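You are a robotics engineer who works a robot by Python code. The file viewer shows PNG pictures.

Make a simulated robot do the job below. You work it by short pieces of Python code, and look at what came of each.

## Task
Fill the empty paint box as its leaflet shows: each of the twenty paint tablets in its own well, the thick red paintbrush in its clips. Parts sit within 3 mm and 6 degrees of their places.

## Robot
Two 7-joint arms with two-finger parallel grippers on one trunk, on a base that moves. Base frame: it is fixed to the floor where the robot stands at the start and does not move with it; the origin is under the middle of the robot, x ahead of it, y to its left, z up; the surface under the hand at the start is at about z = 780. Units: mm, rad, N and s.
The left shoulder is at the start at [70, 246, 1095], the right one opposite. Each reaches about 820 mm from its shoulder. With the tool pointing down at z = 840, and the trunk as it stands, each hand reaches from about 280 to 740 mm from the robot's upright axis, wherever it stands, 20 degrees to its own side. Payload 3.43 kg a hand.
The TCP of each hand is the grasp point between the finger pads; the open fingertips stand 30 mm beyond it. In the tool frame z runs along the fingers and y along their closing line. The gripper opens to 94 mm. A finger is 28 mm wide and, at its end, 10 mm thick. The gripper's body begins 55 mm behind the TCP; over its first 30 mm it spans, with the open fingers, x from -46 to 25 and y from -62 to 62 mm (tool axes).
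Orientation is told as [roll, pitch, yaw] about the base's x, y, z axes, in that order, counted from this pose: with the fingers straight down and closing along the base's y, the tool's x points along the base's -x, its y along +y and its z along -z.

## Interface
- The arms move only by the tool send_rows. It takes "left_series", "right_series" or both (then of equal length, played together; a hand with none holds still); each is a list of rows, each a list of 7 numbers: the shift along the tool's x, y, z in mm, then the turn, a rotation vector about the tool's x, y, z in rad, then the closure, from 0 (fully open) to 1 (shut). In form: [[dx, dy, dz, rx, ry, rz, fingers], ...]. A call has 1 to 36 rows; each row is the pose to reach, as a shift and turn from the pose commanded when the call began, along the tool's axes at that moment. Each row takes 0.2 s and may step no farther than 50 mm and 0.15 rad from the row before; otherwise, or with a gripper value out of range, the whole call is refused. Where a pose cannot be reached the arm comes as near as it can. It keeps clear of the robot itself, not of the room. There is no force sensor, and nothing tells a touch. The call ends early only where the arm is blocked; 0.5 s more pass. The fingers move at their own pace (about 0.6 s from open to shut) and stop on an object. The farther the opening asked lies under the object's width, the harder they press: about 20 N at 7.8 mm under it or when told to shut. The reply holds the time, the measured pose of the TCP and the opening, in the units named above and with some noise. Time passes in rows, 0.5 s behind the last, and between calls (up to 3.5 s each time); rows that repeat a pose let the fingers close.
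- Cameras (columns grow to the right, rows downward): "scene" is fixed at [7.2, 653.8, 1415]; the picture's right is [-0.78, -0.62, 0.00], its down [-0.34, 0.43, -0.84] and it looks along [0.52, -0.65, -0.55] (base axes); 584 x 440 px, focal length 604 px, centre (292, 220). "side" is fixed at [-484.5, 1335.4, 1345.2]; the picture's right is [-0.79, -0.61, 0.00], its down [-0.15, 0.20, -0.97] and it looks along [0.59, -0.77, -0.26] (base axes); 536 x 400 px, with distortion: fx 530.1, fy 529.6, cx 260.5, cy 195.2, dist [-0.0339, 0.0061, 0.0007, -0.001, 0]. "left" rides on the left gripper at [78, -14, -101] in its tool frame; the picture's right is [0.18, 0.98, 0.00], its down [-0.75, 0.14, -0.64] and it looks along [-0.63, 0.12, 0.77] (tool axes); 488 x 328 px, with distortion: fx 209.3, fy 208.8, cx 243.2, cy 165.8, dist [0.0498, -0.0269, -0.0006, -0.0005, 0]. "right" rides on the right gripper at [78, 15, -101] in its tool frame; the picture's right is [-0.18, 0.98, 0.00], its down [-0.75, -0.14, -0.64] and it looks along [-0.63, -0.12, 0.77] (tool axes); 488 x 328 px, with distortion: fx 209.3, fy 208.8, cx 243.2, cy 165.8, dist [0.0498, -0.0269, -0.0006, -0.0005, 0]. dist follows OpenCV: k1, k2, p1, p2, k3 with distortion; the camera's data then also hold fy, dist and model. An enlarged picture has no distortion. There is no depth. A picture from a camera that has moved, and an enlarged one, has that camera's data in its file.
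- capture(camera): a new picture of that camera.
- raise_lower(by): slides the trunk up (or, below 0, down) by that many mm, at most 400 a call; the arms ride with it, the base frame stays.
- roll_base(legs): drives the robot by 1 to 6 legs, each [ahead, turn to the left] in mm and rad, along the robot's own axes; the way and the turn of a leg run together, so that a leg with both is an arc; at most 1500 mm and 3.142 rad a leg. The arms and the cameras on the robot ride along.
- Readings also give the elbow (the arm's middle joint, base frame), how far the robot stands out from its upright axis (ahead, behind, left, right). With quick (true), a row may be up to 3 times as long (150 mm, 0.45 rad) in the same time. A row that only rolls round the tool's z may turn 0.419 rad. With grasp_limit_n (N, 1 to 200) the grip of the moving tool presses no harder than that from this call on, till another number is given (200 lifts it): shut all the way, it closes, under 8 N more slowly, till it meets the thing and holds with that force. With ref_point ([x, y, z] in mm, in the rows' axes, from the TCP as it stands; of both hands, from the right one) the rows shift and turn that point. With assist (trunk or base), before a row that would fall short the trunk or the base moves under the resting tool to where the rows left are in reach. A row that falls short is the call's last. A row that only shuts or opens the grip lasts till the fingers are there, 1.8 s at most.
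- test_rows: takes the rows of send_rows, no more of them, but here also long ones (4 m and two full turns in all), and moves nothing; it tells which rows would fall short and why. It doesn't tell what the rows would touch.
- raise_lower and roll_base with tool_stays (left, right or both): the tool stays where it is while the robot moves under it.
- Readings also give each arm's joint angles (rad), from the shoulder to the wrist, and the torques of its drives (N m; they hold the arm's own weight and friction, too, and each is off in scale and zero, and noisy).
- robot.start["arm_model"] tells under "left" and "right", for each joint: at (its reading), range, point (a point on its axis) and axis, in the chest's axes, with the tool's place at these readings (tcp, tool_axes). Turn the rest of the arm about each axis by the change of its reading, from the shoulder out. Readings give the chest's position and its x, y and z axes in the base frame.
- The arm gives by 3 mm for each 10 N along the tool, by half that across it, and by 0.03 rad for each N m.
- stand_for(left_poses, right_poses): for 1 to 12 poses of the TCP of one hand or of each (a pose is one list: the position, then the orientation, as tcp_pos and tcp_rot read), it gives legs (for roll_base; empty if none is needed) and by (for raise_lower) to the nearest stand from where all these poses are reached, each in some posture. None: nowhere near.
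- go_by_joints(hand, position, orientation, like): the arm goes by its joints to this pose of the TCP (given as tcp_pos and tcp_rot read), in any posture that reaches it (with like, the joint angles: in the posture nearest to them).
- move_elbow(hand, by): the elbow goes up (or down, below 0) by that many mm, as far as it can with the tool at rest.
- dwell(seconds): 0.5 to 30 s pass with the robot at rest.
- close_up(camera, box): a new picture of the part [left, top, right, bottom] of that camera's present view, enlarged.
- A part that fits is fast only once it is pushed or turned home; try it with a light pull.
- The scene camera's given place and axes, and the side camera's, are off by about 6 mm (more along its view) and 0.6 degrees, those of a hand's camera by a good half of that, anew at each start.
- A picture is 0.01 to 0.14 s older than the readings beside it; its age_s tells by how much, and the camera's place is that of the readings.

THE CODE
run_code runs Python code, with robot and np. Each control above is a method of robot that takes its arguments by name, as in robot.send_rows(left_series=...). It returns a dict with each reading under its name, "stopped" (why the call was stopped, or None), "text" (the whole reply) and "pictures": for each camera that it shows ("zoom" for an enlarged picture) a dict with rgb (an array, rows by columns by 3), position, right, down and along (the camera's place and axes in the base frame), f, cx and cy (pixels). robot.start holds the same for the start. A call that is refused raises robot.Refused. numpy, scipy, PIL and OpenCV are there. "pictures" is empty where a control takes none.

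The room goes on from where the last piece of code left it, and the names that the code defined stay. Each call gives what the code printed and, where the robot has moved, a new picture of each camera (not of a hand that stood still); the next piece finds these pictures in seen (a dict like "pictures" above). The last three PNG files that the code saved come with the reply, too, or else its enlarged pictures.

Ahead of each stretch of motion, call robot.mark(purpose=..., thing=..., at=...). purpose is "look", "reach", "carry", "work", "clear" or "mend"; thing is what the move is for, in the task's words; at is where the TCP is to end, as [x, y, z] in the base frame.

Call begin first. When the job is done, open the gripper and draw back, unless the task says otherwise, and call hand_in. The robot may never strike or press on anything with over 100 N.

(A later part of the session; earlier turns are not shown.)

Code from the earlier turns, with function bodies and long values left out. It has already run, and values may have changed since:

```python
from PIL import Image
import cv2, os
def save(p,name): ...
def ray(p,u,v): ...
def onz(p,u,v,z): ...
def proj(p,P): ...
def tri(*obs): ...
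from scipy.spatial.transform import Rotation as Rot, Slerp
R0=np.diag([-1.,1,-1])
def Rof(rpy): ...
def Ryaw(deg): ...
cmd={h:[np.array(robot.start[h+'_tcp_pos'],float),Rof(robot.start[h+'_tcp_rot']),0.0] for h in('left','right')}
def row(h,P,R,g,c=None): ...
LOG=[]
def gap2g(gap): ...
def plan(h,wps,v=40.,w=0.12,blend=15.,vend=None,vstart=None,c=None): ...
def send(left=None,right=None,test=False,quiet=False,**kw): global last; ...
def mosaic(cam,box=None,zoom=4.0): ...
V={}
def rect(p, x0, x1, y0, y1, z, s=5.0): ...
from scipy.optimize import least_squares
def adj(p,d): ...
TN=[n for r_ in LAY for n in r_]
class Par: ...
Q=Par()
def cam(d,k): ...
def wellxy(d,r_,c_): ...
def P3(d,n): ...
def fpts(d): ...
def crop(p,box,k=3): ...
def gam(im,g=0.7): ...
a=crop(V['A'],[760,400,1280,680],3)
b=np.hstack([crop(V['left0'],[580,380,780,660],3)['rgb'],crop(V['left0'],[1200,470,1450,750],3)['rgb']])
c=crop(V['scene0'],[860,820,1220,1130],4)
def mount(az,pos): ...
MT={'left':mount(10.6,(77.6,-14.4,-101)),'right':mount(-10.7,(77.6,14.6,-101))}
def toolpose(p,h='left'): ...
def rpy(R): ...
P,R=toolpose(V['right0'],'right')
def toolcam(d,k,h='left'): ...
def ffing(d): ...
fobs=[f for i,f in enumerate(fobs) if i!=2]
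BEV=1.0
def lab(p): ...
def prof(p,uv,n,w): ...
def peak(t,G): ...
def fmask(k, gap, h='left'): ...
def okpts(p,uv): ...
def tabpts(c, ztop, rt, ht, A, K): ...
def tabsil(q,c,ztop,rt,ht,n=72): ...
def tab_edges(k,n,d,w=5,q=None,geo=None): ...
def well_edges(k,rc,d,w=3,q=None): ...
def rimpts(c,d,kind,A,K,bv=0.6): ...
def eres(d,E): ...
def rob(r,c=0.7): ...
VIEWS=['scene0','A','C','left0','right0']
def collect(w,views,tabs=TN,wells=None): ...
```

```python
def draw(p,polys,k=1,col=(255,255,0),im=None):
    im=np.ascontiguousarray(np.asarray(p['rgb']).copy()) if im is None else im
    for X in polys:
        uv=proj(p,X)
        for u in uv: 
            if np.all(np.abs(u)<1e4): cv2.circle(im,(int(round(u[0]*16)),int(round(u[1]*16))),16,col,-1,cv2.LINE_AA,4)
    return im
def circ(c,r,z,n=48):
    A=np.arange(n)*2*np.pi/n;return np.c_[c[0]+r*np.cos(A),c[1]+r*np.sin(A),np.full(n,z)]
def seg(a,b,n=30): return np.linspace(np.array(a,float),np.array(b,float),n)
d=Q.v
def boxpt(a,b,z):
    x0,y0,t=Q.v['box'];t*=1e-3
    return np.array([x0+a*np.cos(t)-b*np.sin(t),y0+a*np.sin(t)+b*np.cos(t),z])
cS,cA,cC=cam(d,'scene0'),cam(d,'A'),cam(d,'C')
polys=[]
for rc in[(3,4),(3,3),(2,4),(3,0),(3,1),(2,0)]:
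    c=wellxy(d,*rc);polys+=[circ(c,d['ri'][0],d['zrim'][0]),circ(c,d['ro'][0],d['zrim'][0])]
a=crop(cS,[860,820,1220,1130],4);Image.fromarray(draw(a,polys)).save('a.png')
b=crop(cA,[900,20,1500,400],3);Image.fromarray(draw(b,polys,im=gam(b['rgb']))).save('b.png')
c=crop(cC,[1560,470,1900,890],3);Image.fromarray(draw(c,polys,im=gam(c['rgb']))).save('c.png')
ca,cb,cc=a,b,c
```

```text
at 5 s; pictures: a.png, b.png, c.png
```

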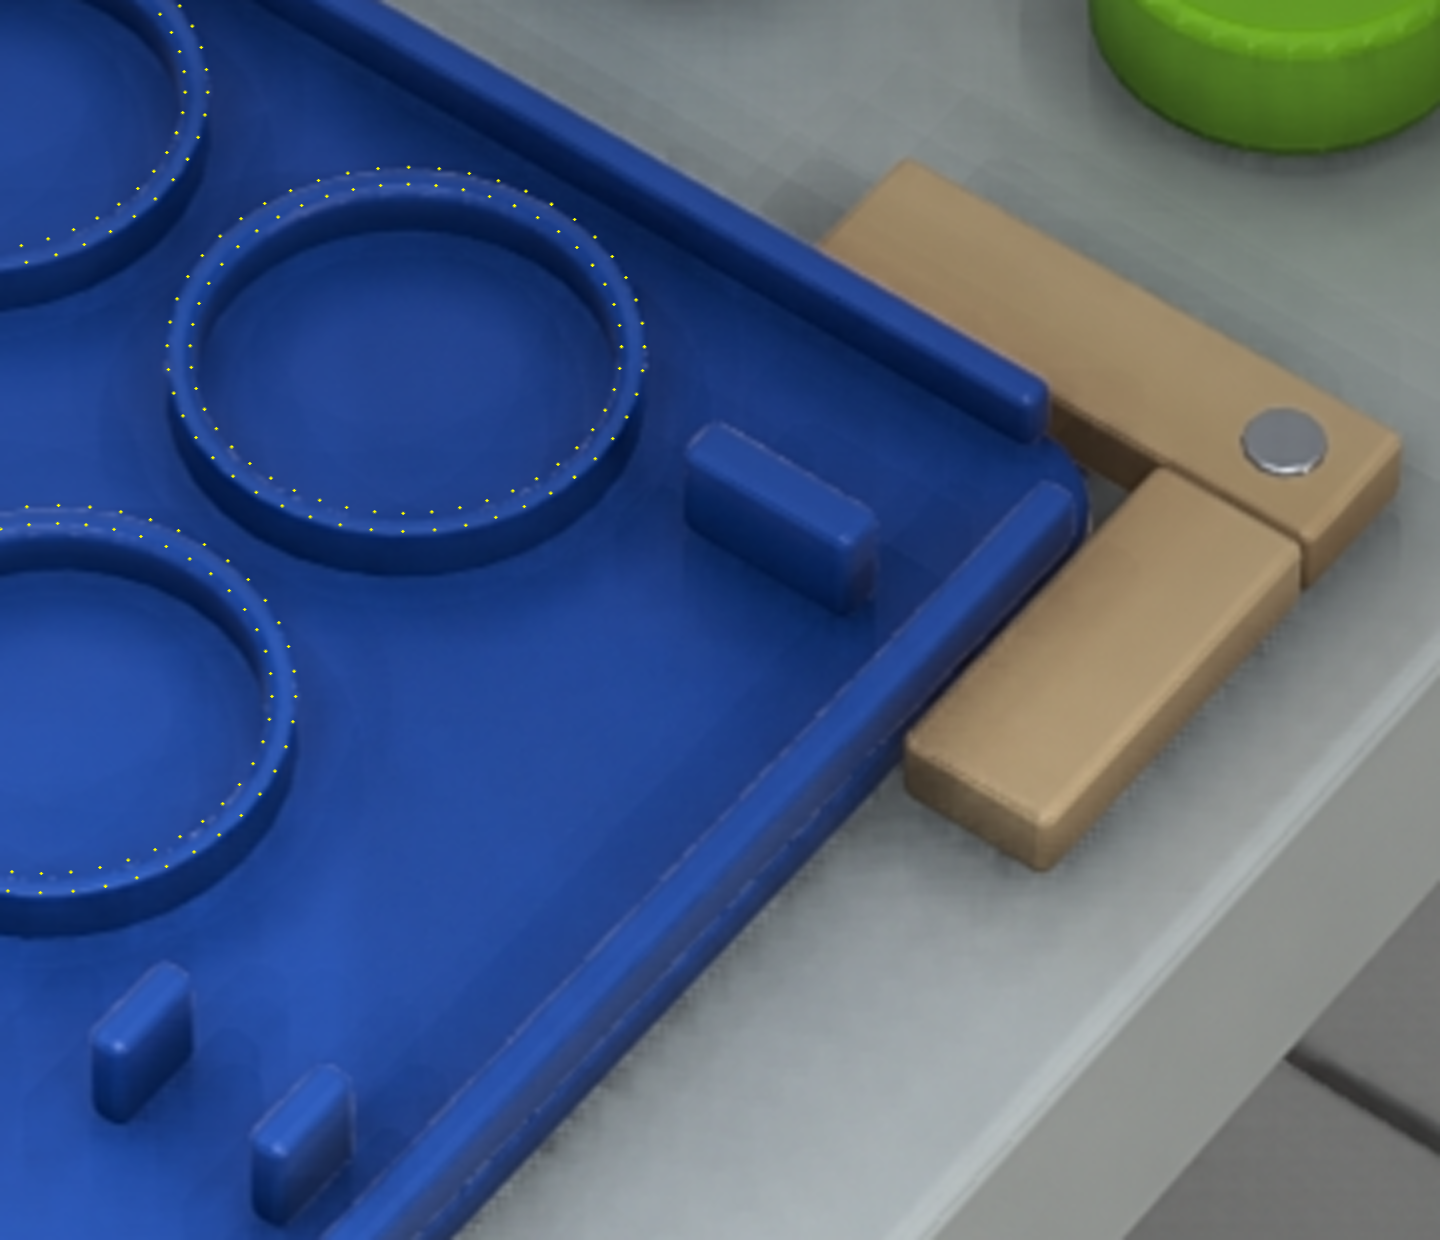

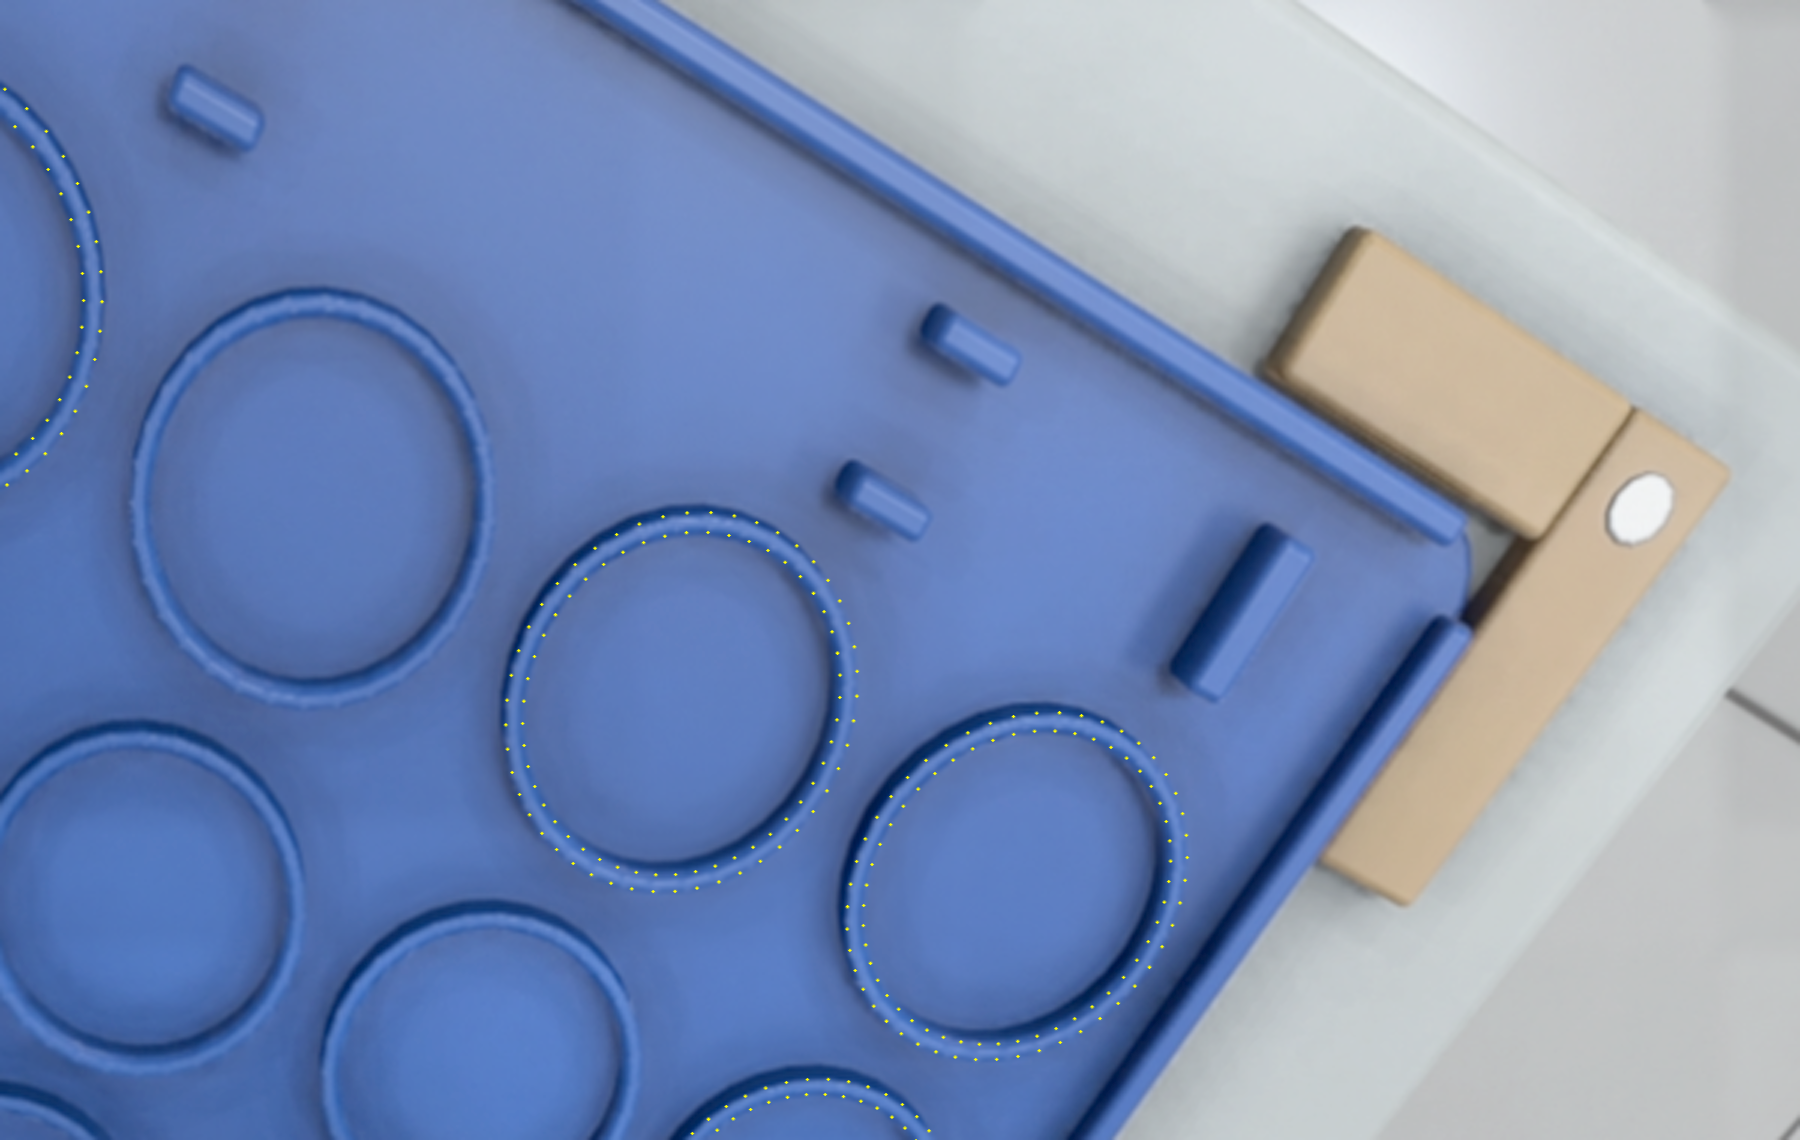

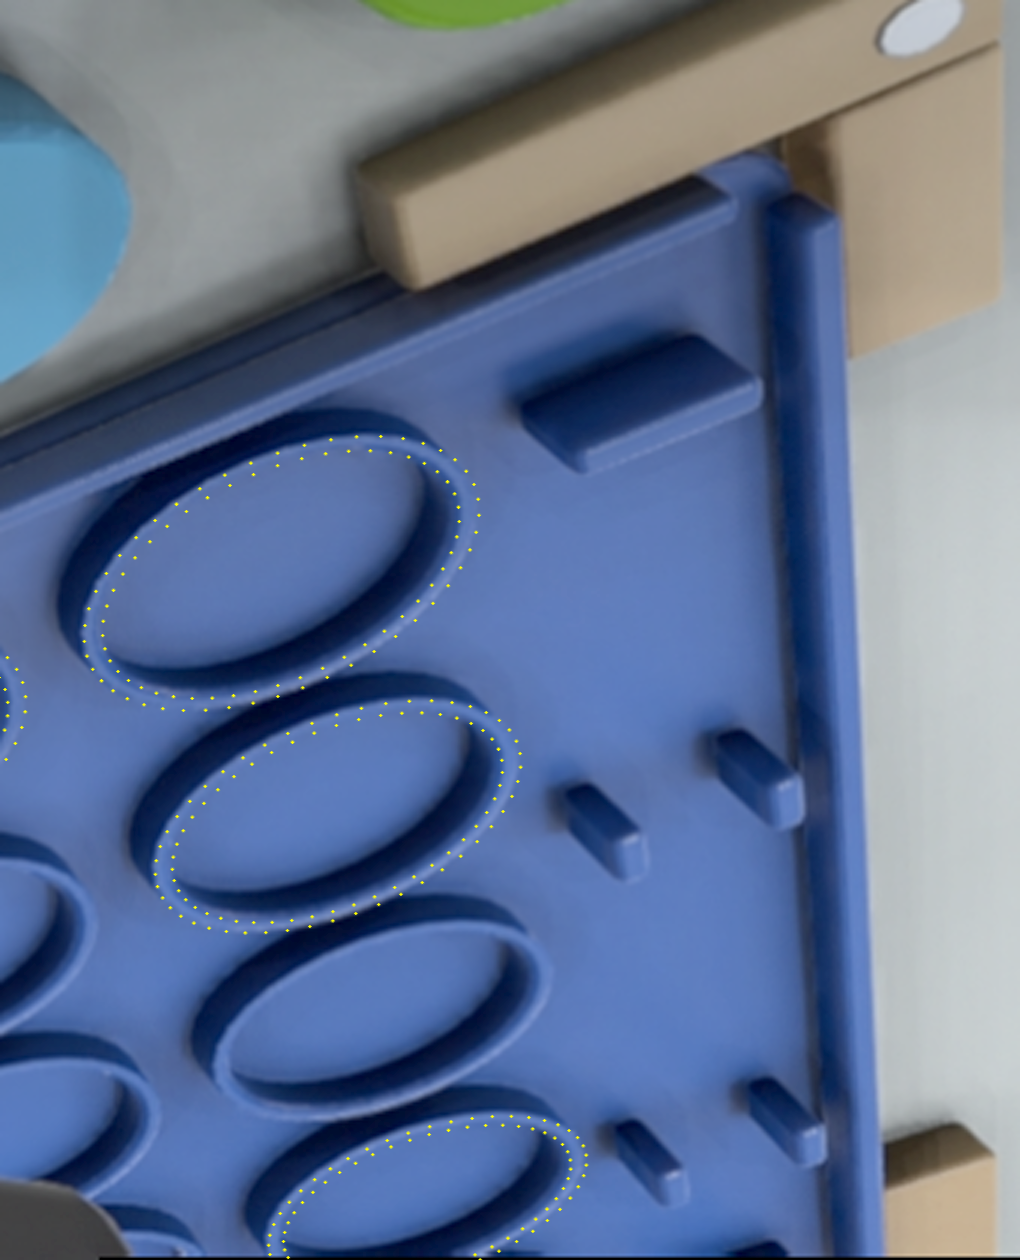

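```python
def tobox(P):
    x0,y0,t=Q.v['box'];t*=1e-3;v=np.array(P[:2])-[x0,y0]
    return np.array([v[0]*np.cos(t)+v[1]*np.sin(t),-v[0]*np.sin(t)+v[1]*np.cos(t),P[2]-Q.v['zfl'][0]])
for n,ob in {'clipR far top':((ca,143,1003),(cb,217,110),(cc,632,855)),'clipR near top':((ca,303,1103),(cc,790,800)),'clipL far':((cb,892,506),(cc,675,1185)),'clipL near':((cb,979,352),(cc,812,1146)),'stopR':((ca,783,480),(cc,668,418)),'wallR end':((ca,1033,388),(cc,735,205)),'wallN end':((ca,1055,492),(cc,828,215)),'wood':((ca,909,160),(cc,412,290))}.items():
    P,e=tri(*ob);print(n,P,tobox(P),e)
print('stopL',tobox(onz(cb,1256,618,790.5)))
cL0=cam(d,'left0');cR0=cam(d,'right0')
print('leaf BL',tri((cA,1096,708),(cS,16,1096),(cL0,1141,306)))
print('leaf BR',tri((cC,641,291),(cS,1009,315),(cL0,134,110),(cR0,419,270)))
print('leaf mid1',tri((cS,384,247),(cL0,602,480)))
print('leaf mid FROM',tri((cS,626,95),(cL0,299,443),(cR0,791,496)))
print('leaf mid56',tri((cS,110,415),(cL0,861,532)))
print('brush end',tri((cC,210,170),(cS,1017,176),(cR0,301,391)))
for n in TN: print(n,d[n],Q.sd[n])
def fclear(c,yaw,off,gap,others,th=10,hw=14):
    a=np.radians(yaw);f=np.array([np.cos(a),np.sin(a)]);l=np.array([-f[1],f[0]]);best=99
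    for o_ in others:
        v=np.array(o_)-(np.array(c)-off*f);u,w=v@f,abs(v@l)
        best=min(best,np.hypot(max(abs(u)-hw,0),max(gap/2-w,w-gap/2-th,0))-14)
    return best
for i,n in enumerate(TN):
    rest=[d[m] for m in TN[i+1:]]
    print(n,'pick',[round(fclear(d[n],45,off,38,rest),1) for off in(0,3,4)],'place',[round(fclear(wellxy(d,i//5,i%5),45,off,34,[wellxy(d,j//5,j%5) for j in range(i)]),1) for off in(0,3,4)])
```

```text
clipR far top [342.97 262.38 791.61] [-79.32 -20.05   7.83] [0.2, 0.2, 0.1]
clipR near top [329.91 262.06 791.73] [-92.39 -20.33   7.96] [0.1, 0.1]
clipL far [342.67 327.57 791.07] [-79.48  45.15   7.3 ] [0.2, 0.2]
clipL near [329.94 327.41 791.49] [-92.21  45.02   7.72] [0.2, 0.2]
stopR [336.55 202.5  791.32] [-85.89 -79.91   7.55] [0.2, 0.2]
wallR end [329.29 183.93 788.81] [-93.18 -98.46   5.04] [0.3, 0.3]
wallN end [322.92 190.   788.38] [-99.54 -92.38   4.61] [0.4, 0.4]
wood [350.11 174.74 790.15] [ -72.38 -107.7     6.38] [2.8, 2.8]
stopL [-86.03  80.04   6.73]
leaf BL (array([518.83, 402.45, 784.87]), [1.0, 0.6, 1.1])
leaf BR (array([519.39, -15.77, 785.84]), [0.5, 0.0, 0.5, 0.4])
leaf mid1 (array([580.31, 199.61, 910.33]), [0.2, 0.2])
leaf mid FROM (array([587.15,  92.96, 905.46]), [0.7, 0.6, 0.1])
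leaf mid56 (array([587.57, 293.47, 905.23]), [0.7, 0.7])
brush end (array([559.38, -72.32, 797.12]), [0.3, 0.3, 0.1])
white [475.92  46.61] [0.52 0.52]
peach [332.34 -70.11] [0.62 0.71]
pink [339.    46.13] [0.53 0.53]
magenta [382.25 -73.91] [0.6 0.7]
lavender [430.72 139.61] [0.48 0.43]
yellow [432.    43.83] [0.5  0.51]
orange [334.06 -12.33] [0.58 0.62]
red [431.03  89.92] [0.49 0.47]
maroon [483.68   0.05] [0.55 0.58]
purple [385.31  91.4 ] [0.49 0.47]
lime [339.9  138.97] [0.5  0.46]
dkgreen [434.57 -50.  ] [0.57 0.65]
teal [434.31  -1.49] [0.53 0.57]
ltblue [384.43 151.77] [0.47 0.44]
dkblue [337.05  91.32] [0.51 0.49]
mint [484.76 139.77] [0.5  0.44]
ochre [377.66  -2.6 ] [0.55 0.59]
brown [479.59  89.81] [0.51 0.47]
grey [518.08 -71.68] [0.63 0.71]
black [386.19  44.53] [0.51 0.52]
white pick [np.float64(2.4), np.float64(0.1), np.float64(-0.7)] place [99, 99, 99]
peach pick [np.float64(6.7), np.float64(9.4), np.float64(10.3)] place [np.float64(-1.3), np.float64(1.7), np.float64(2.7)]
pink pick [np.float64(3.1), np.float64(6.1), np.float64(7.0)] place [np.float64(-1.3), np.float64(1.7), np.float64(2.7)]
magenta pick [np.float64(25.9), np.float64(28.9), np.float64(29.9)] place [np.float64(-1.3), np.float64(1.7), np.float64(2.7)]
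lavender pick [np.float64(2.0), np.float64(0.2), np.float64(-0.2)] place [np.float64(-1.3), np.float64(1.7), np.float64(2.7)]
yellow pick [np.float64(3.1), np.float64(0.2), np.float64(-0.7)] place [np.float64(-1.1), np.float64(1.9), np.float64(2.9)]
orange pick [np.float64(9.7), np.float64(12.7), np.float64(13.7)] place [np.float64(-1.3), np.float64(1.7), np.float64(2.7)]
red pick [np.float64(3.8), np.float64(0.9), np.float64(-0.0)] place [np.float64(-1.3), np.float64(1.7), np.float64(2.7)]
maroon pick [np.float64(8.5), np.float64(5.6), np.float64(4.6)] place [np.float64(-1.3), np.float64(1.7), np.float64(2.7)]
purple pick [np.float64(5.1), np.float64(2.2), np.float64(1.3)] place [np.float64(-1.3), np.float64(1.7), np.float64(2.7)]
lime pick [np.float64(7.9), np.float64(4.9), np.float64(3.9)] place [np.float64(-1.1), np.float64(1.9), np.float64(2.9)]
dkgreen pick [np.float64(6.9), np.float64(9.8), np.float64(10.7)] place [np.float64(-1.3), np.float64(1.7), np.float64(2.7)]
teal pick [np.float64(14.7), np.float64(12.0), np.float64(11.0)] place [np.float64(-1.3), np.float64(1.7), np.float64(2.7)]
ltblue pick [np.float64(49.0), np.float64(46.0), np.float64(45.1)] place [np.float64(-1.3), np.float64(1.7), np.float64(2.7)]
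dkblue pick [np.float64(24.8), np.float64(24.8), np.float64(24.8)] place [np.float64(-1.3), np.float64(1.7), np.float64(2.7)]
mint pick [np.float64(11.1), np.float64(8.1), np.float64(7.1)] place [np.float64(-1.1), np.float64(1.9), np.float64(2.9)]
ochre pick [np.float64(11.4), np.float64(14.4), np.float64(15.4)] place [np.float64(-1.3), np.float64(1.7), np.float64(2.7)]
brown pick [np.float64(70.2), np.float64(67.2), np.float64(66.2)] place [np.float64(-1.3), np.float64(1.7), np.float64(2.7)]
grey pick [99, 99, 99] place [np.float64(-1.3), np.float64(1.7), np.float64(2.7)]
black pick [99, 99, 99] place [np.float64(-1.3), np.float64(1.7), np.float64(2.7)]
at 5 s; pictures: none, as the robot has not moved
```

```python
print(last['pictures']['left']['position'],V['C']['position'],robot.capture(camera='left')['pictures']['left']['position'])
tc=toolcam(Q.v,'A')
def onx(p,u,v,x):
    o,dd=ray(p,u,v);return o+dd*(x-o[0])/dd[0]
for u,v in[(372,94),(308,82),(250,70),(200,85),(170,115),(112,310),(10,315),(1140,228),(1198,236),(1255,238),(1305,275),(1390,505),(1505,550)]:
    print((u,v),onx(tc,760+(u+.5)/3-.5,400+(v+.5)/3-.5,13.7))
for l in LOG: print(l[0]['left_joint angles'],l[0]['chest position'],l[0]['left_elbow'])
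```

```text
Traceback (most recent call last):
  File "code18", line 2, in <module>
    print(last['pictures']['left']['position'],V['C']['position'],robot.capture(camera='left')['pictures']['left']['position'])
          ~~~~~~~~~~~~~~~~^^^^^^^^
KeyError: 'left'
at 5 s; pictures: none, as the robot has not moved
```

```python
print(last['pictures'].keys(),V['C']['position'],robot.capture(camera='left')['pictures']['left']['position'])
tc=toolcam(Q.v,'A')
def onx(p,u,v,x):
    o,dd=ray(p,u,v);return o+dd*(x-o[0])/dd[0]
for u,v in[(372,94),(308,82),(250,70),(200,85),(170,115),(112,310),(10,315),(1140,228),(1198,236),(1255,238),(1305,275),(1390,505),(1505,550)]:
    print((u,v),onx(tc,760+(u+.5)/3-.5,400+(v+.5)/3-.5,13.7))
for l in LOG: print(l[0]['left_joint angles'],l[0]['chest position'],l[0]['left_elbow'])
print(last['text'])
```

```text
dict_keys([]) [430.3 -18.8 966.2] [430.3 -18.8 966.2]
(372, 94) [ 13.7  -21.92  30.03]
(308, 82) [ 13.7  -25.44  30.15]
(250, 70) [ 13.7  -28.64  30.39]
(200, 85) [ 13.7  -30.95  27.49]
(170, 115) [ 13.7  -31.94  23.33]
(112, 310) [ 13.7  -31.55   2.53]
(10, 315) [ 13.7  -35.81   0.65]
(1140, 228) [13.7  21.91 29.85]
(1198, 236) [13.7  25.4  30.11]
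(1255, 238) [13.7  29.01 31.15]
(1305, 275) [13.7  31.27 27.45]
(1390, 505) [13.7  30.71  3.48]
(1505, 550) [13.7  36.03  0.94]
[2.89, -0.15, -0.201, 2.234, 0.51, -0.82, 0.091] [-0.6, -0.3, 1094.3] [171.3, 211.2, 1368.5]
[2.356, -0.068, 0.527, 1.714, -0.243, -0.881, 1.803] [0.4, -0.5, 1096.3] [291.0, 213.8, 1278.6]
time_s: 5.4
left_tcp_pos: [475.3, 44.4, 865.5]
left_tcp_rot: [0.004, 0.005, 0.781]
left_finger_gap: 41.8
left_joint angles: [2.356, -0.068, 0.527, 1.714, -0.243, -0.881, 1.803]
left_joint torques: [14.61, 3.32, 2.23, -4.36, -0.28, 0.03, -0.04]
left_elbow: [291.0, 213.8, 1278.6]
right_tcp_pos: [474.8, -115.8, 1089.8]
right_tcp_rot: [0.002, 0.0, -0.001]
right_finger_gap: 94.2
right_joint angles: [2.429, 0.522, 1.035, 1.674, 1.721, 1.803, -2.786]
right_joint torques: [13.27, -0.36, 7.67, -5.09, -0.01, 0.04, 0.14]
right_elbow: [253.1, -369.3, 1283.9]
left joints allow a turn about the tool's z of: [5.585, -1.047]
trunk travel left (down, up): [-675.0, 165.0]
robot x, y, heading: [1.5, -1.6, 0.002]
stands out: [535.0, 272.0, 309.0, 446.0]
chest position: [0.4, -0.5, 1096.3]
chest axes: [[1.0, 0.0, -0.0002], [0.0, 1.0, 0.0003], [0.0002, -0.0003, 1.0]]
at 5 s; pictures: none, as the robot has not moved
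```

```python
def now(h='left'):
    return toolpose(robot.capture(camera=h)['pictures'][h],h)
ERR=[]
def look(k,gap,box=(150,20,370,190),zoom=4.0,h='left'):
    V[k]=mosaic(h,list(box),zoom);V[k]['mask']=fmask(k,gap,h);V[k]['cmd']=[np.array(c) for c in cmd[h]]
    P,R=toolpose(V[k],h);V[k]['P'],V[k]['R']=P,R
    print(k,'tool',P,'rpy mrad',rpy(R)*1000-rpy(cmd[h][1])*1000,'err',P-cmd[h][0])
    return V[k]
def refit(k,tabs,wells=[],geo=None):
    """pose correction of one hand view against the model"""
    Q.add('v'+k,np.zeros(6),[0.6]*3+[2]*3)
    for w in(5,3,2.5):
        E=[e for e in (tab_edges(k,n,Q.v,w) for n in tabs) if e and len(e['A'])]
        for rc in wells: E+=[e for e in well_edges(k,rc,Q.v,min(w,4)) if len(e['A'])]
        Q.solve(lambda d:rob(eres(d,E))/1.5,keys=['v'+k],nfev=8)
    r_=eres(Q.v,E)
    P,R=truetool(k)
    print(k,'fit n',len(r_),'med',round(float(np.median(np.abs(r_))),2),'v',Q.v['v'+k],'tip shift',P+30*R[:,2]-(V[k]['P']+30*V[k]['R'][:,2]))
    return P,R
def truetool(k):
    h='right' if k.startswith('right') else 'left'
    q=cam(Q.v,k);t=toolcam(Q.v,k,h)
    R=np.c_[q['right'],q['down'],q['along']]@np.c_[t['right'],t['down'],t['along']].T
    return q['position']-R@t['position'],R
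robot.mark(purpose='reach',thing='white paint tablet',at=[476,46.6,816])
pl=plan('left',[((476.7,45.8,826),Ryaw(45),gap2g(37))],v=25,vend=5)
r=send(left=pl)
p=look('D',r['left_finger_gap'],box=(60,0,440,200))
P,R=refit('D',TN)
print('true',P,'white',Q.v['white'])
save(p,'a.png')
```

```text
left 4 rows; cmd [476.7  45.8 826. ] meas [475.6, 47.3, 824.6] [0.004, 0.005, 0.78] gap 36.8 t 6.8
D tool [476.75  48.29 825.39] rpy mrad [ 3.92  3.41 -4.41] err [ 0.05  2.49 -0.61]
D fit n 582 med 0.28 v [ 1.01 -0.96  0.86  0.49  0.05 -0.47] tip shift [-0.98  0.37 -1.31]
true [475.78  48.68 824.09] white [475.92  46.61]
at 7 s; pictures: scene, left, side, a.png
```

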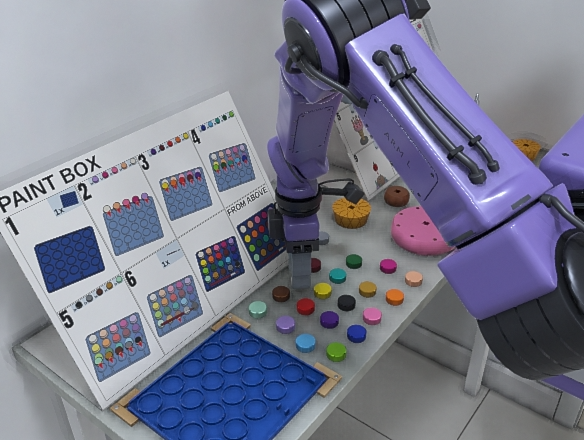

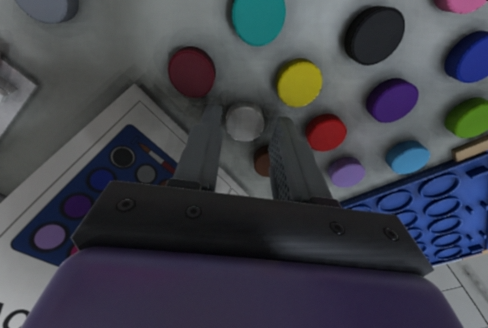

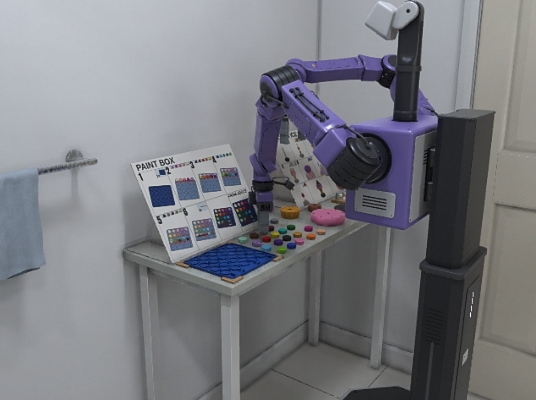

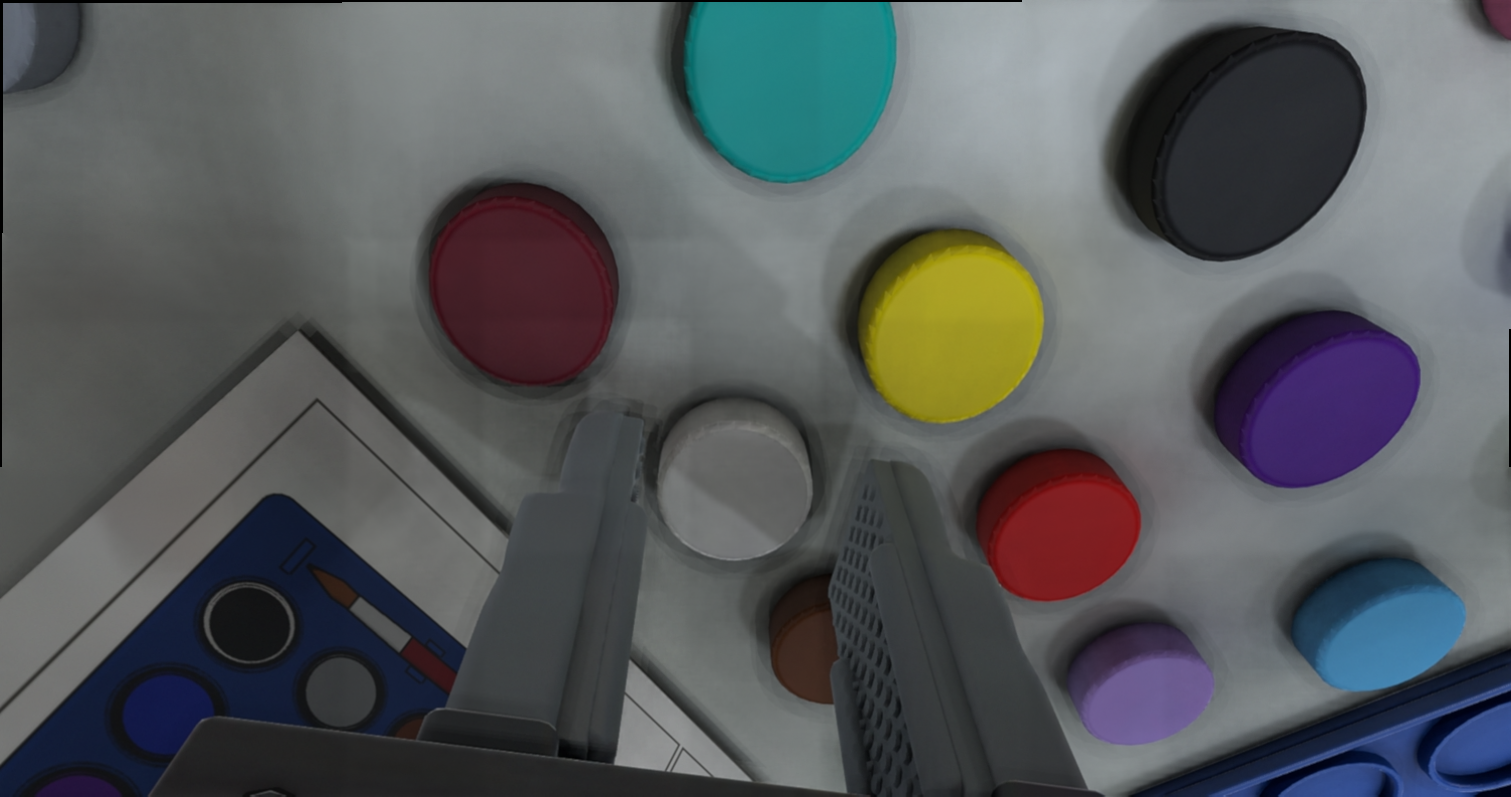

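```python
def tip(P,R): return P+30*R[:,2]
for k in('left0','A','C','D'): Q.sig['v'+k][:]=[0.9]*3+[2.5]*3
VIEWS=['scene0','A','C','left0','right0','D']
Q.mu['pitch'][:]=38;Q.sig['pitch'][:]=0.03
E=collect(2.5,VIEWS)
o=Q.solve(lambda d:np.r_[rob(eres(d,E))/1.5,fpts(d)*0.3,ffing(d)],nfev=8)
for k in ['mL','vA','vC','vleft0','vD','white','ztop','rt','ht','box','pitch','zrim','zfl','ri','ro']: print(k,Q.v[k],Q.sd[k])
for k,c in(('left0',(488.8,324.6,1089.1)),('A',(395,290,940)),('C',(476,45,865)),('D',(476.7,45.8,826))):
    P,R=truetool(k);print(k,P-c,rpy(R)*1000)
P,R=truetool('D');ZT=Q.v['ztop'][0]-Q.v['ht'][0]
goal=np.r_[Q.v['white'],ZT+5.7];dl=goal-tip(P,R);print(ZT,dl)
c0=cmd['left'][0].copy();g=cmd['left'][2]
r=send(left=[(c0+dl*[1,1,0.4],cmd['left'][1],g),(c0+dl,cmd['left'][1],g)])
p=look('E',r['left_finger_gap'],box=(60,0,440,200))
P,R=refit('E',TN);print('tip-goal',tip(P,R)-goal)
a=crop(p,[500,330,1000,660],3);Image.fromarray(gam(a['rgb'])).save('a.png')
z=robot.close_up(camera='scene',box=[250,240,348,314])['pictures']['zoom'];save(z,'b.png')
```

```text
mL [-3.23  2.75  1.38  0.78  2.65  3.29] [0.24 0.3  0.59 1.42 1.46 0.99]
vA [ 0.12  1.23 -0.97  1.74  0.46  0.91] [0.51 0.55 0.51 1.57 1.37 1.19]
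vC [-0.73 -0.25 -0.   -1.7   1.15  1.44] [0.5  0.5  0.5  1.46 1.3  1.2 ]
vleft0 [ 0.47 -0.16 -0.09  0.13 -0.49  0.01] [0.59 0.71 0.71 1.9  1.5  1.39]
vD [ 0.52 -0.92  0.57  0.22  0.4  -0.23] [0.51 0.5  0.49 1.52 1.36 1.23]
white [476.34  46.39] [0.56 0.52]
ztop [791.7] [0.73]
rt [13.93] [0.02]
ht [11.12] [0.05]
box [422.53 282.84   2.24] [0.58 0.52 1.55]
pitch [38.01 37.99] [0.02 0.02]
zrim [788.34] [0.73]
zfl [783.78] [0.73]
ri [14.59] [0.03]
ro [16.19] [0.03]
left0 [ 0.03  1.66 -0.34] [-0.53  0.09 -0.18]
A [-0.25  2.74  0.  ] [  1.96  -0.38 264.65]
C [-0.73  0.5  -0.16] [  2.25   3.07 782.71]
D [-0.62  2.52 -1.64] [  4.04   3.65 781.42]
780.573636449313 [ 0.43 -1.94 -8.08]
left 2 rows; cmd [477.13  43.86 817.92] meas [478.5, 44.9, 816.5] [0.004, 0.005, 0.781] gap 36.8 t 7.6
E tool [476.78  45.13 816.33] rpy mrad [ 4.73  5.67 -3.58] err [-0.35  1.27 -1.58]
E fit n 557 med 0.28 v [ 0.1   0.69  0.15 -0.95 -0.53 -1.17] tip shift [0.43 0.61 0.39]
tip-goal [ 0.65 -0.67  0.45]
at 8 s; pictures: scene, left, side, a.png, b.png
```

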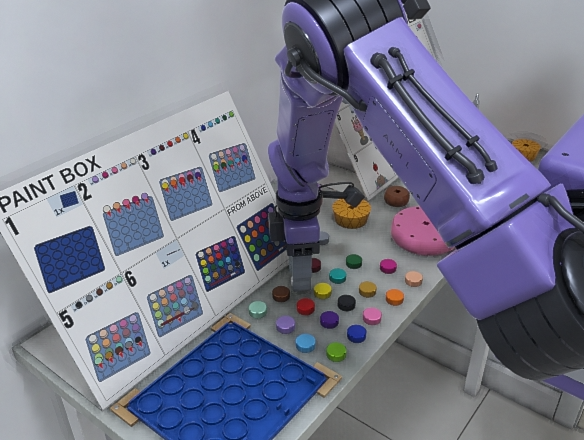

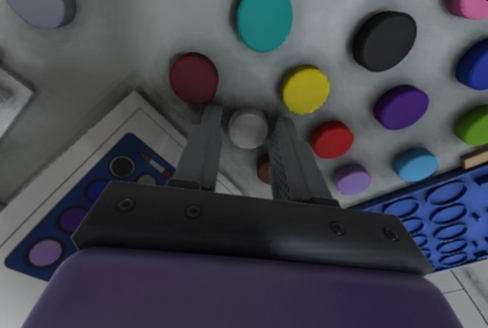

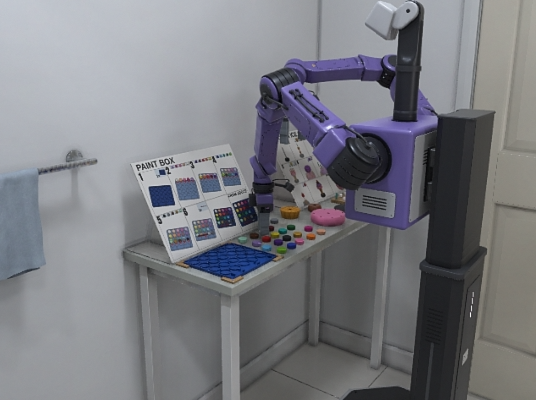

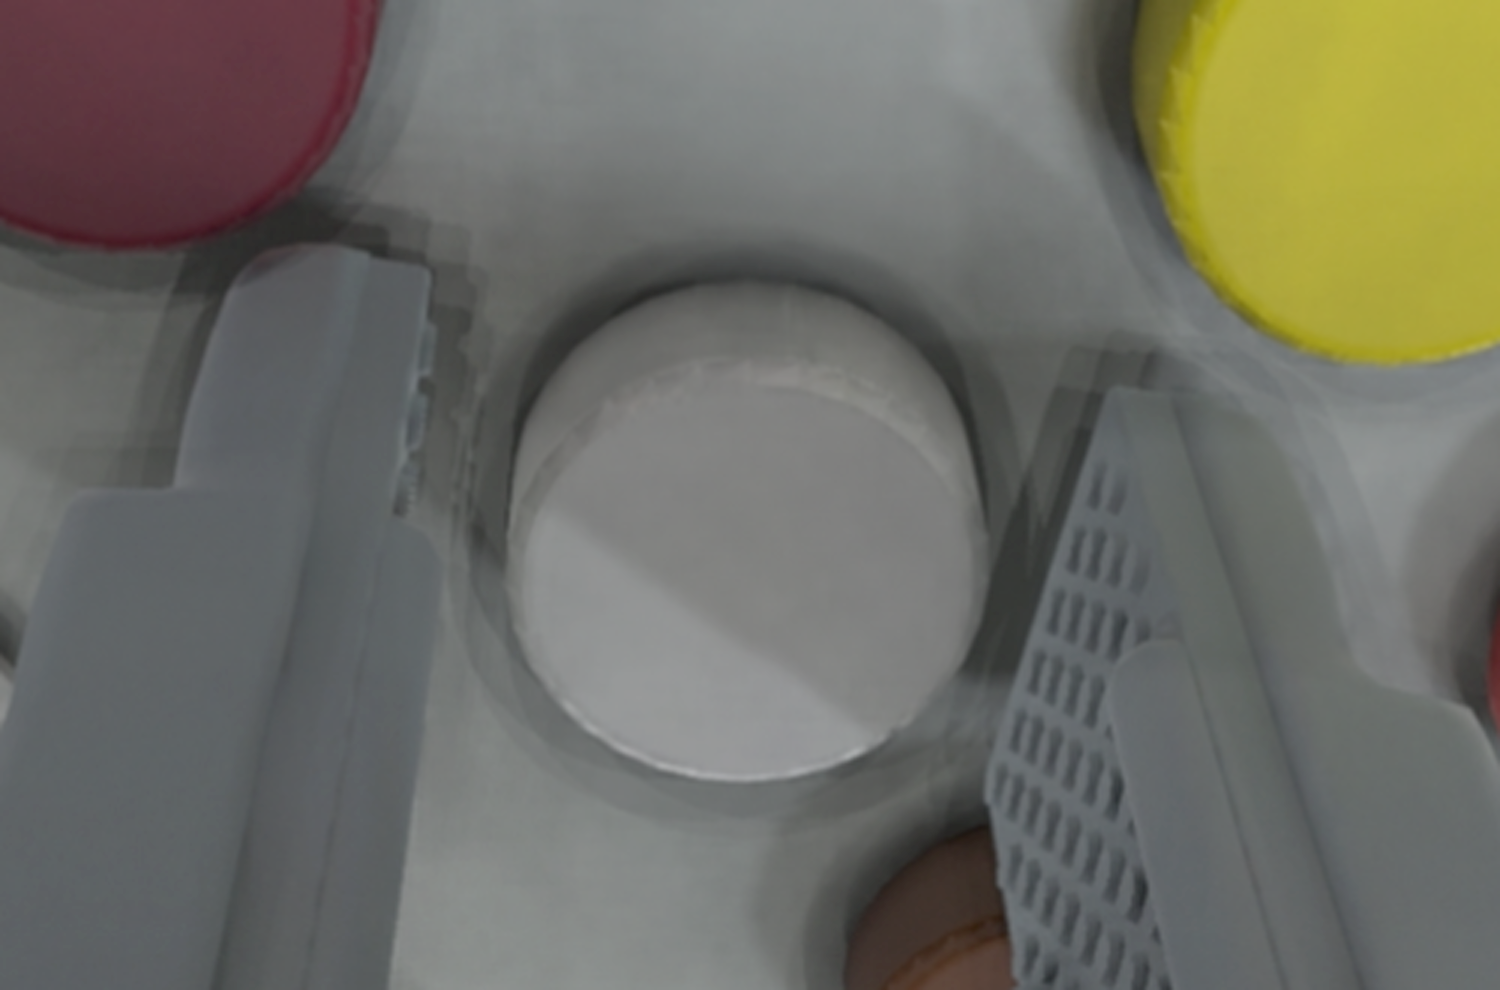

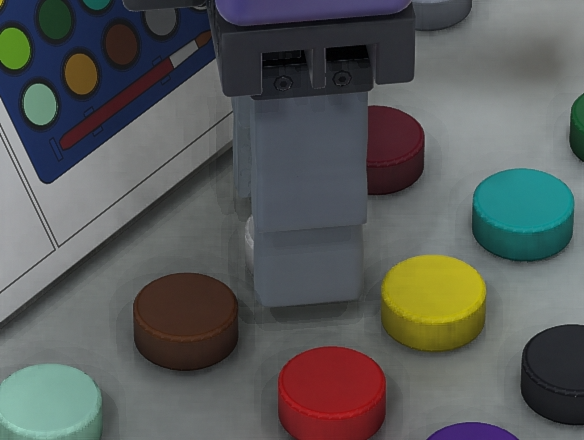

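```python
zs_=adj(z,Q.v['mS']);P,R=truetool('E')
ed=[P+seg((-14,28.5,30),(14,28.5,30))@R.T,P+seg((-14,25,30),(14,25,30))@R.T]
Image.fromarray(draw(crop(zs_,[200,200,420,360],4),ed)).save('b.png')
Rg=cmd['left'][1];c0=cmd['left'][0].copy();GC=gap2g(20)
robot.mark(purpose='reach',thing='white paint tablet',at=c0.tolist())
r=send(left=[(c0,Rg,GC)])
W=wellxy(Q.v,0,0);bias=P-c0
hov=np.r_[W,P[2]+11.0]-bias
robot.mark(purpose='carry',thing='white paint tablet',at=[*map(float,W),820])
pl=plan('left',[(c0+[0,0,28],Rg,GC),(np.r_[hov[:2],c0[2]+28],Rg,GC),(hov,Rg,GC)],v=45,blend=14,vstart=10,vend=6)
r=send(left=pl)
p=look('F',r['left_finger_gap'],box=(60,0,440,200))
ALLW=[(a,b) for a in range(4) for b in range(5)]
save(p,'a.png')
```

```text
left 1 rows; cmd [477.13  43.86 817.92] meas [478.1, 45.0, 816.3] [0.004, 0.005, 0.781] gap 26.6 t 8.3
left 10 rows; cmd [479.33 357.07 828.92] meas [478.7, 356.0, 827.8] [0.005, 0.005, 0.781] gap 26.6 t 10.9
F tool [479.67 358.55 829.15] rpy mrad [ 4.97  4.2  -3.67] err [0.34 1.48 0.23]
at 11 s; pictures: scene, left, side, b.png, a.png
```

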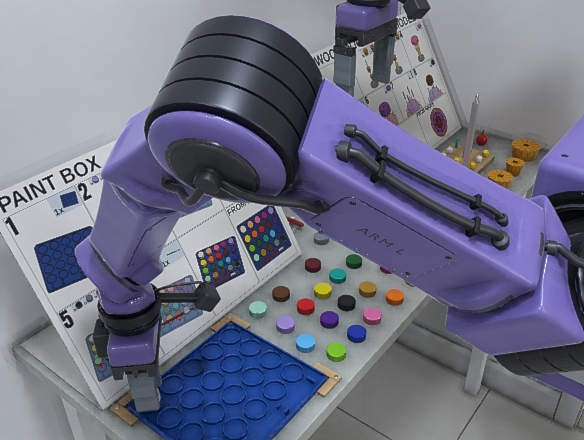

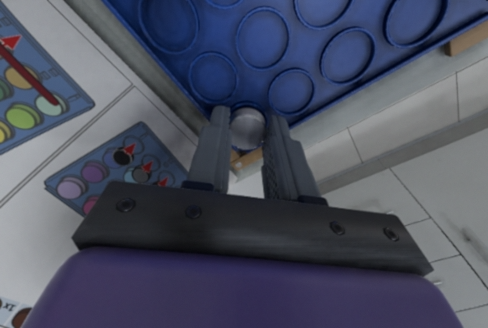

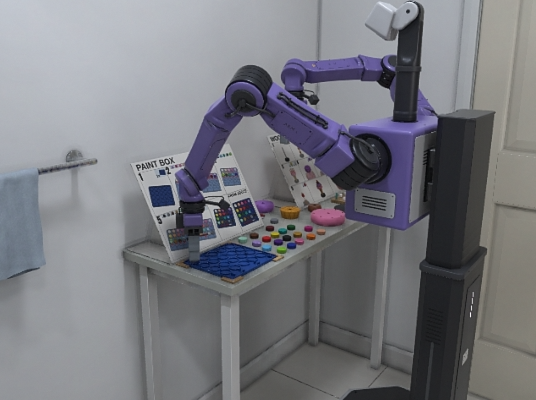

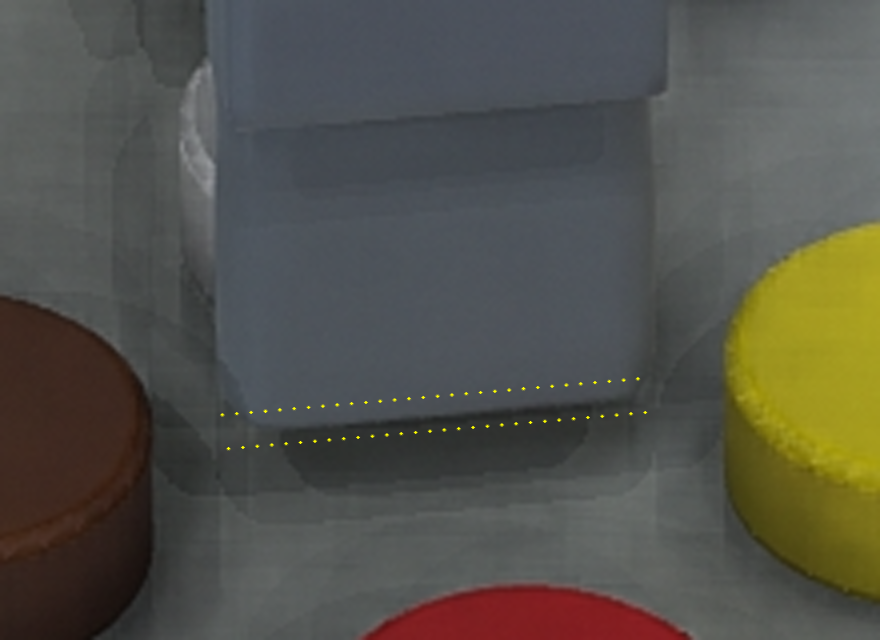

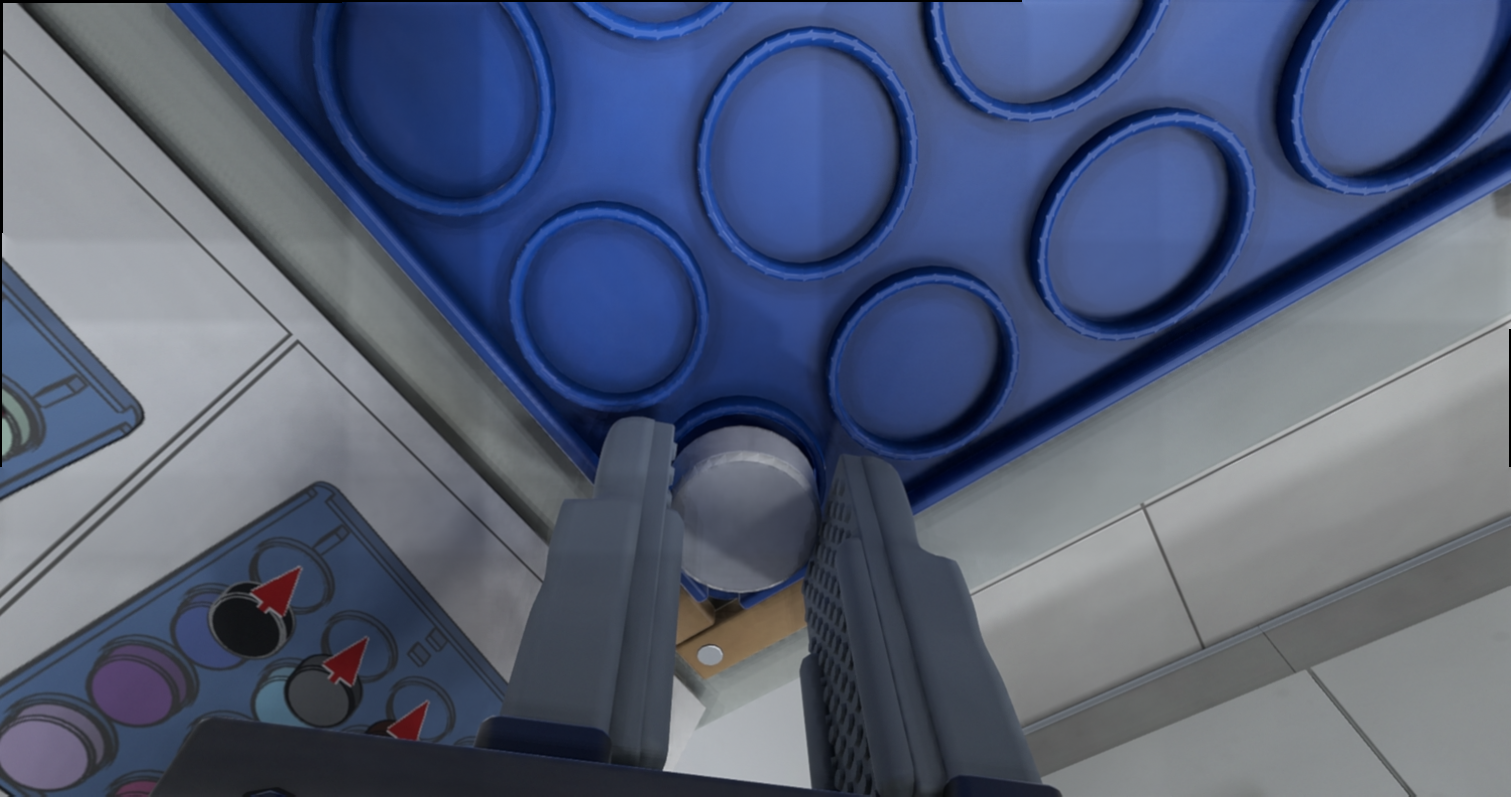

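```python
def held(k,n,zb,x0=(0,0),freez=False):
    """centre of the held tablet's underside in the model frame; zb = its depth along the tool"""
    P,R=truetool(k);q=cam(Q.v,k);p=V[k];rt,ht=Q.v['rt'][0],Q.v['ht'][0]
    m0=p['mask'];gap=26.6
    p['mask']=fmask(k,gap+2.5);
    x=np.array([x0[0],x0[1],zb],float)
    def geo(x):
        B=P+R@x;return B[:2],B[2]+ht,rt,ht
    for w in(12,5,3):
        e=tab_edges(k,n,Q.v,w,q=q,geo=geo(x))
        def fr(y):
            xx=np.r_[y[:2],y[2] if freez else zb]
            return np.r_[rob(((proj(q,tabpts(*geo(xx),e['A'],e['K']))-e['x'])*e['nn']).sum(1),1.5 if w>5 else 0.7),0.01*(y[2]-zb)]
        o=least_squares(fr,x);x=np.r_[o.x[:2],o.x[2] if freez else zb]
    p['mask']=m0
    print(k,'held',n,x,'n',len(e['A']),'med',round(float(np.median(np.abs(o.fun))),2))
    return x,P+R@x,e
P,R=refit('F',[],ALLW)
x,B,e=held('F','white',36.15,freez=True)
x,B,e=held('F','white',36.15)
print('true-cmd',P-cmd['left'][0],'B',B,'well',W,'diff',B[:2]-W,'above rim',B[2]-Q.v['zrim'])
q=crop(cam(Q.v,'F'),[560,300,960,660],3)
im=draw(q,[circ(W,Q.v['ri'][0],Q.v['zrim'][0]),circ(W,Q.v['ro'][0],Q.v['zfl'][0]),circ(wellxy(Q.v,0,1),14.6,Q.v['zrim'][0]),circ(wellxy(Q.v,1,0),14.6,Q.v['zrim'][0])],im=gam(q['rgb']))
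im=draw(q,[tabpts(B[:2],B[2]+11.1,13.93,11.1,e['A'],e['K']),circ(B[:2],12.93,B[2]+11.1)],col=(255,0,0),im=im);Image.fromarray(im).save('a.png')
```

```text
F fit n 128 med 0.79 v [ 0.17 -0.07 -0.58  0.63  0.03 -0.48] tip shift [-0.42 -0.33  0.35]
F held white [ 0.08 -0.47 34.75] n 44 med 0.14
F held white [-0.56 -0.29 36.15] n 45 med 0.42
true-cmd [-0.07  1.17  0.59] B [479.62 358.42 793.35] well [479.37 358.94] diff [ 0.25 -0.52] above rim [5.]
at 11 s; pictures: a.png
```

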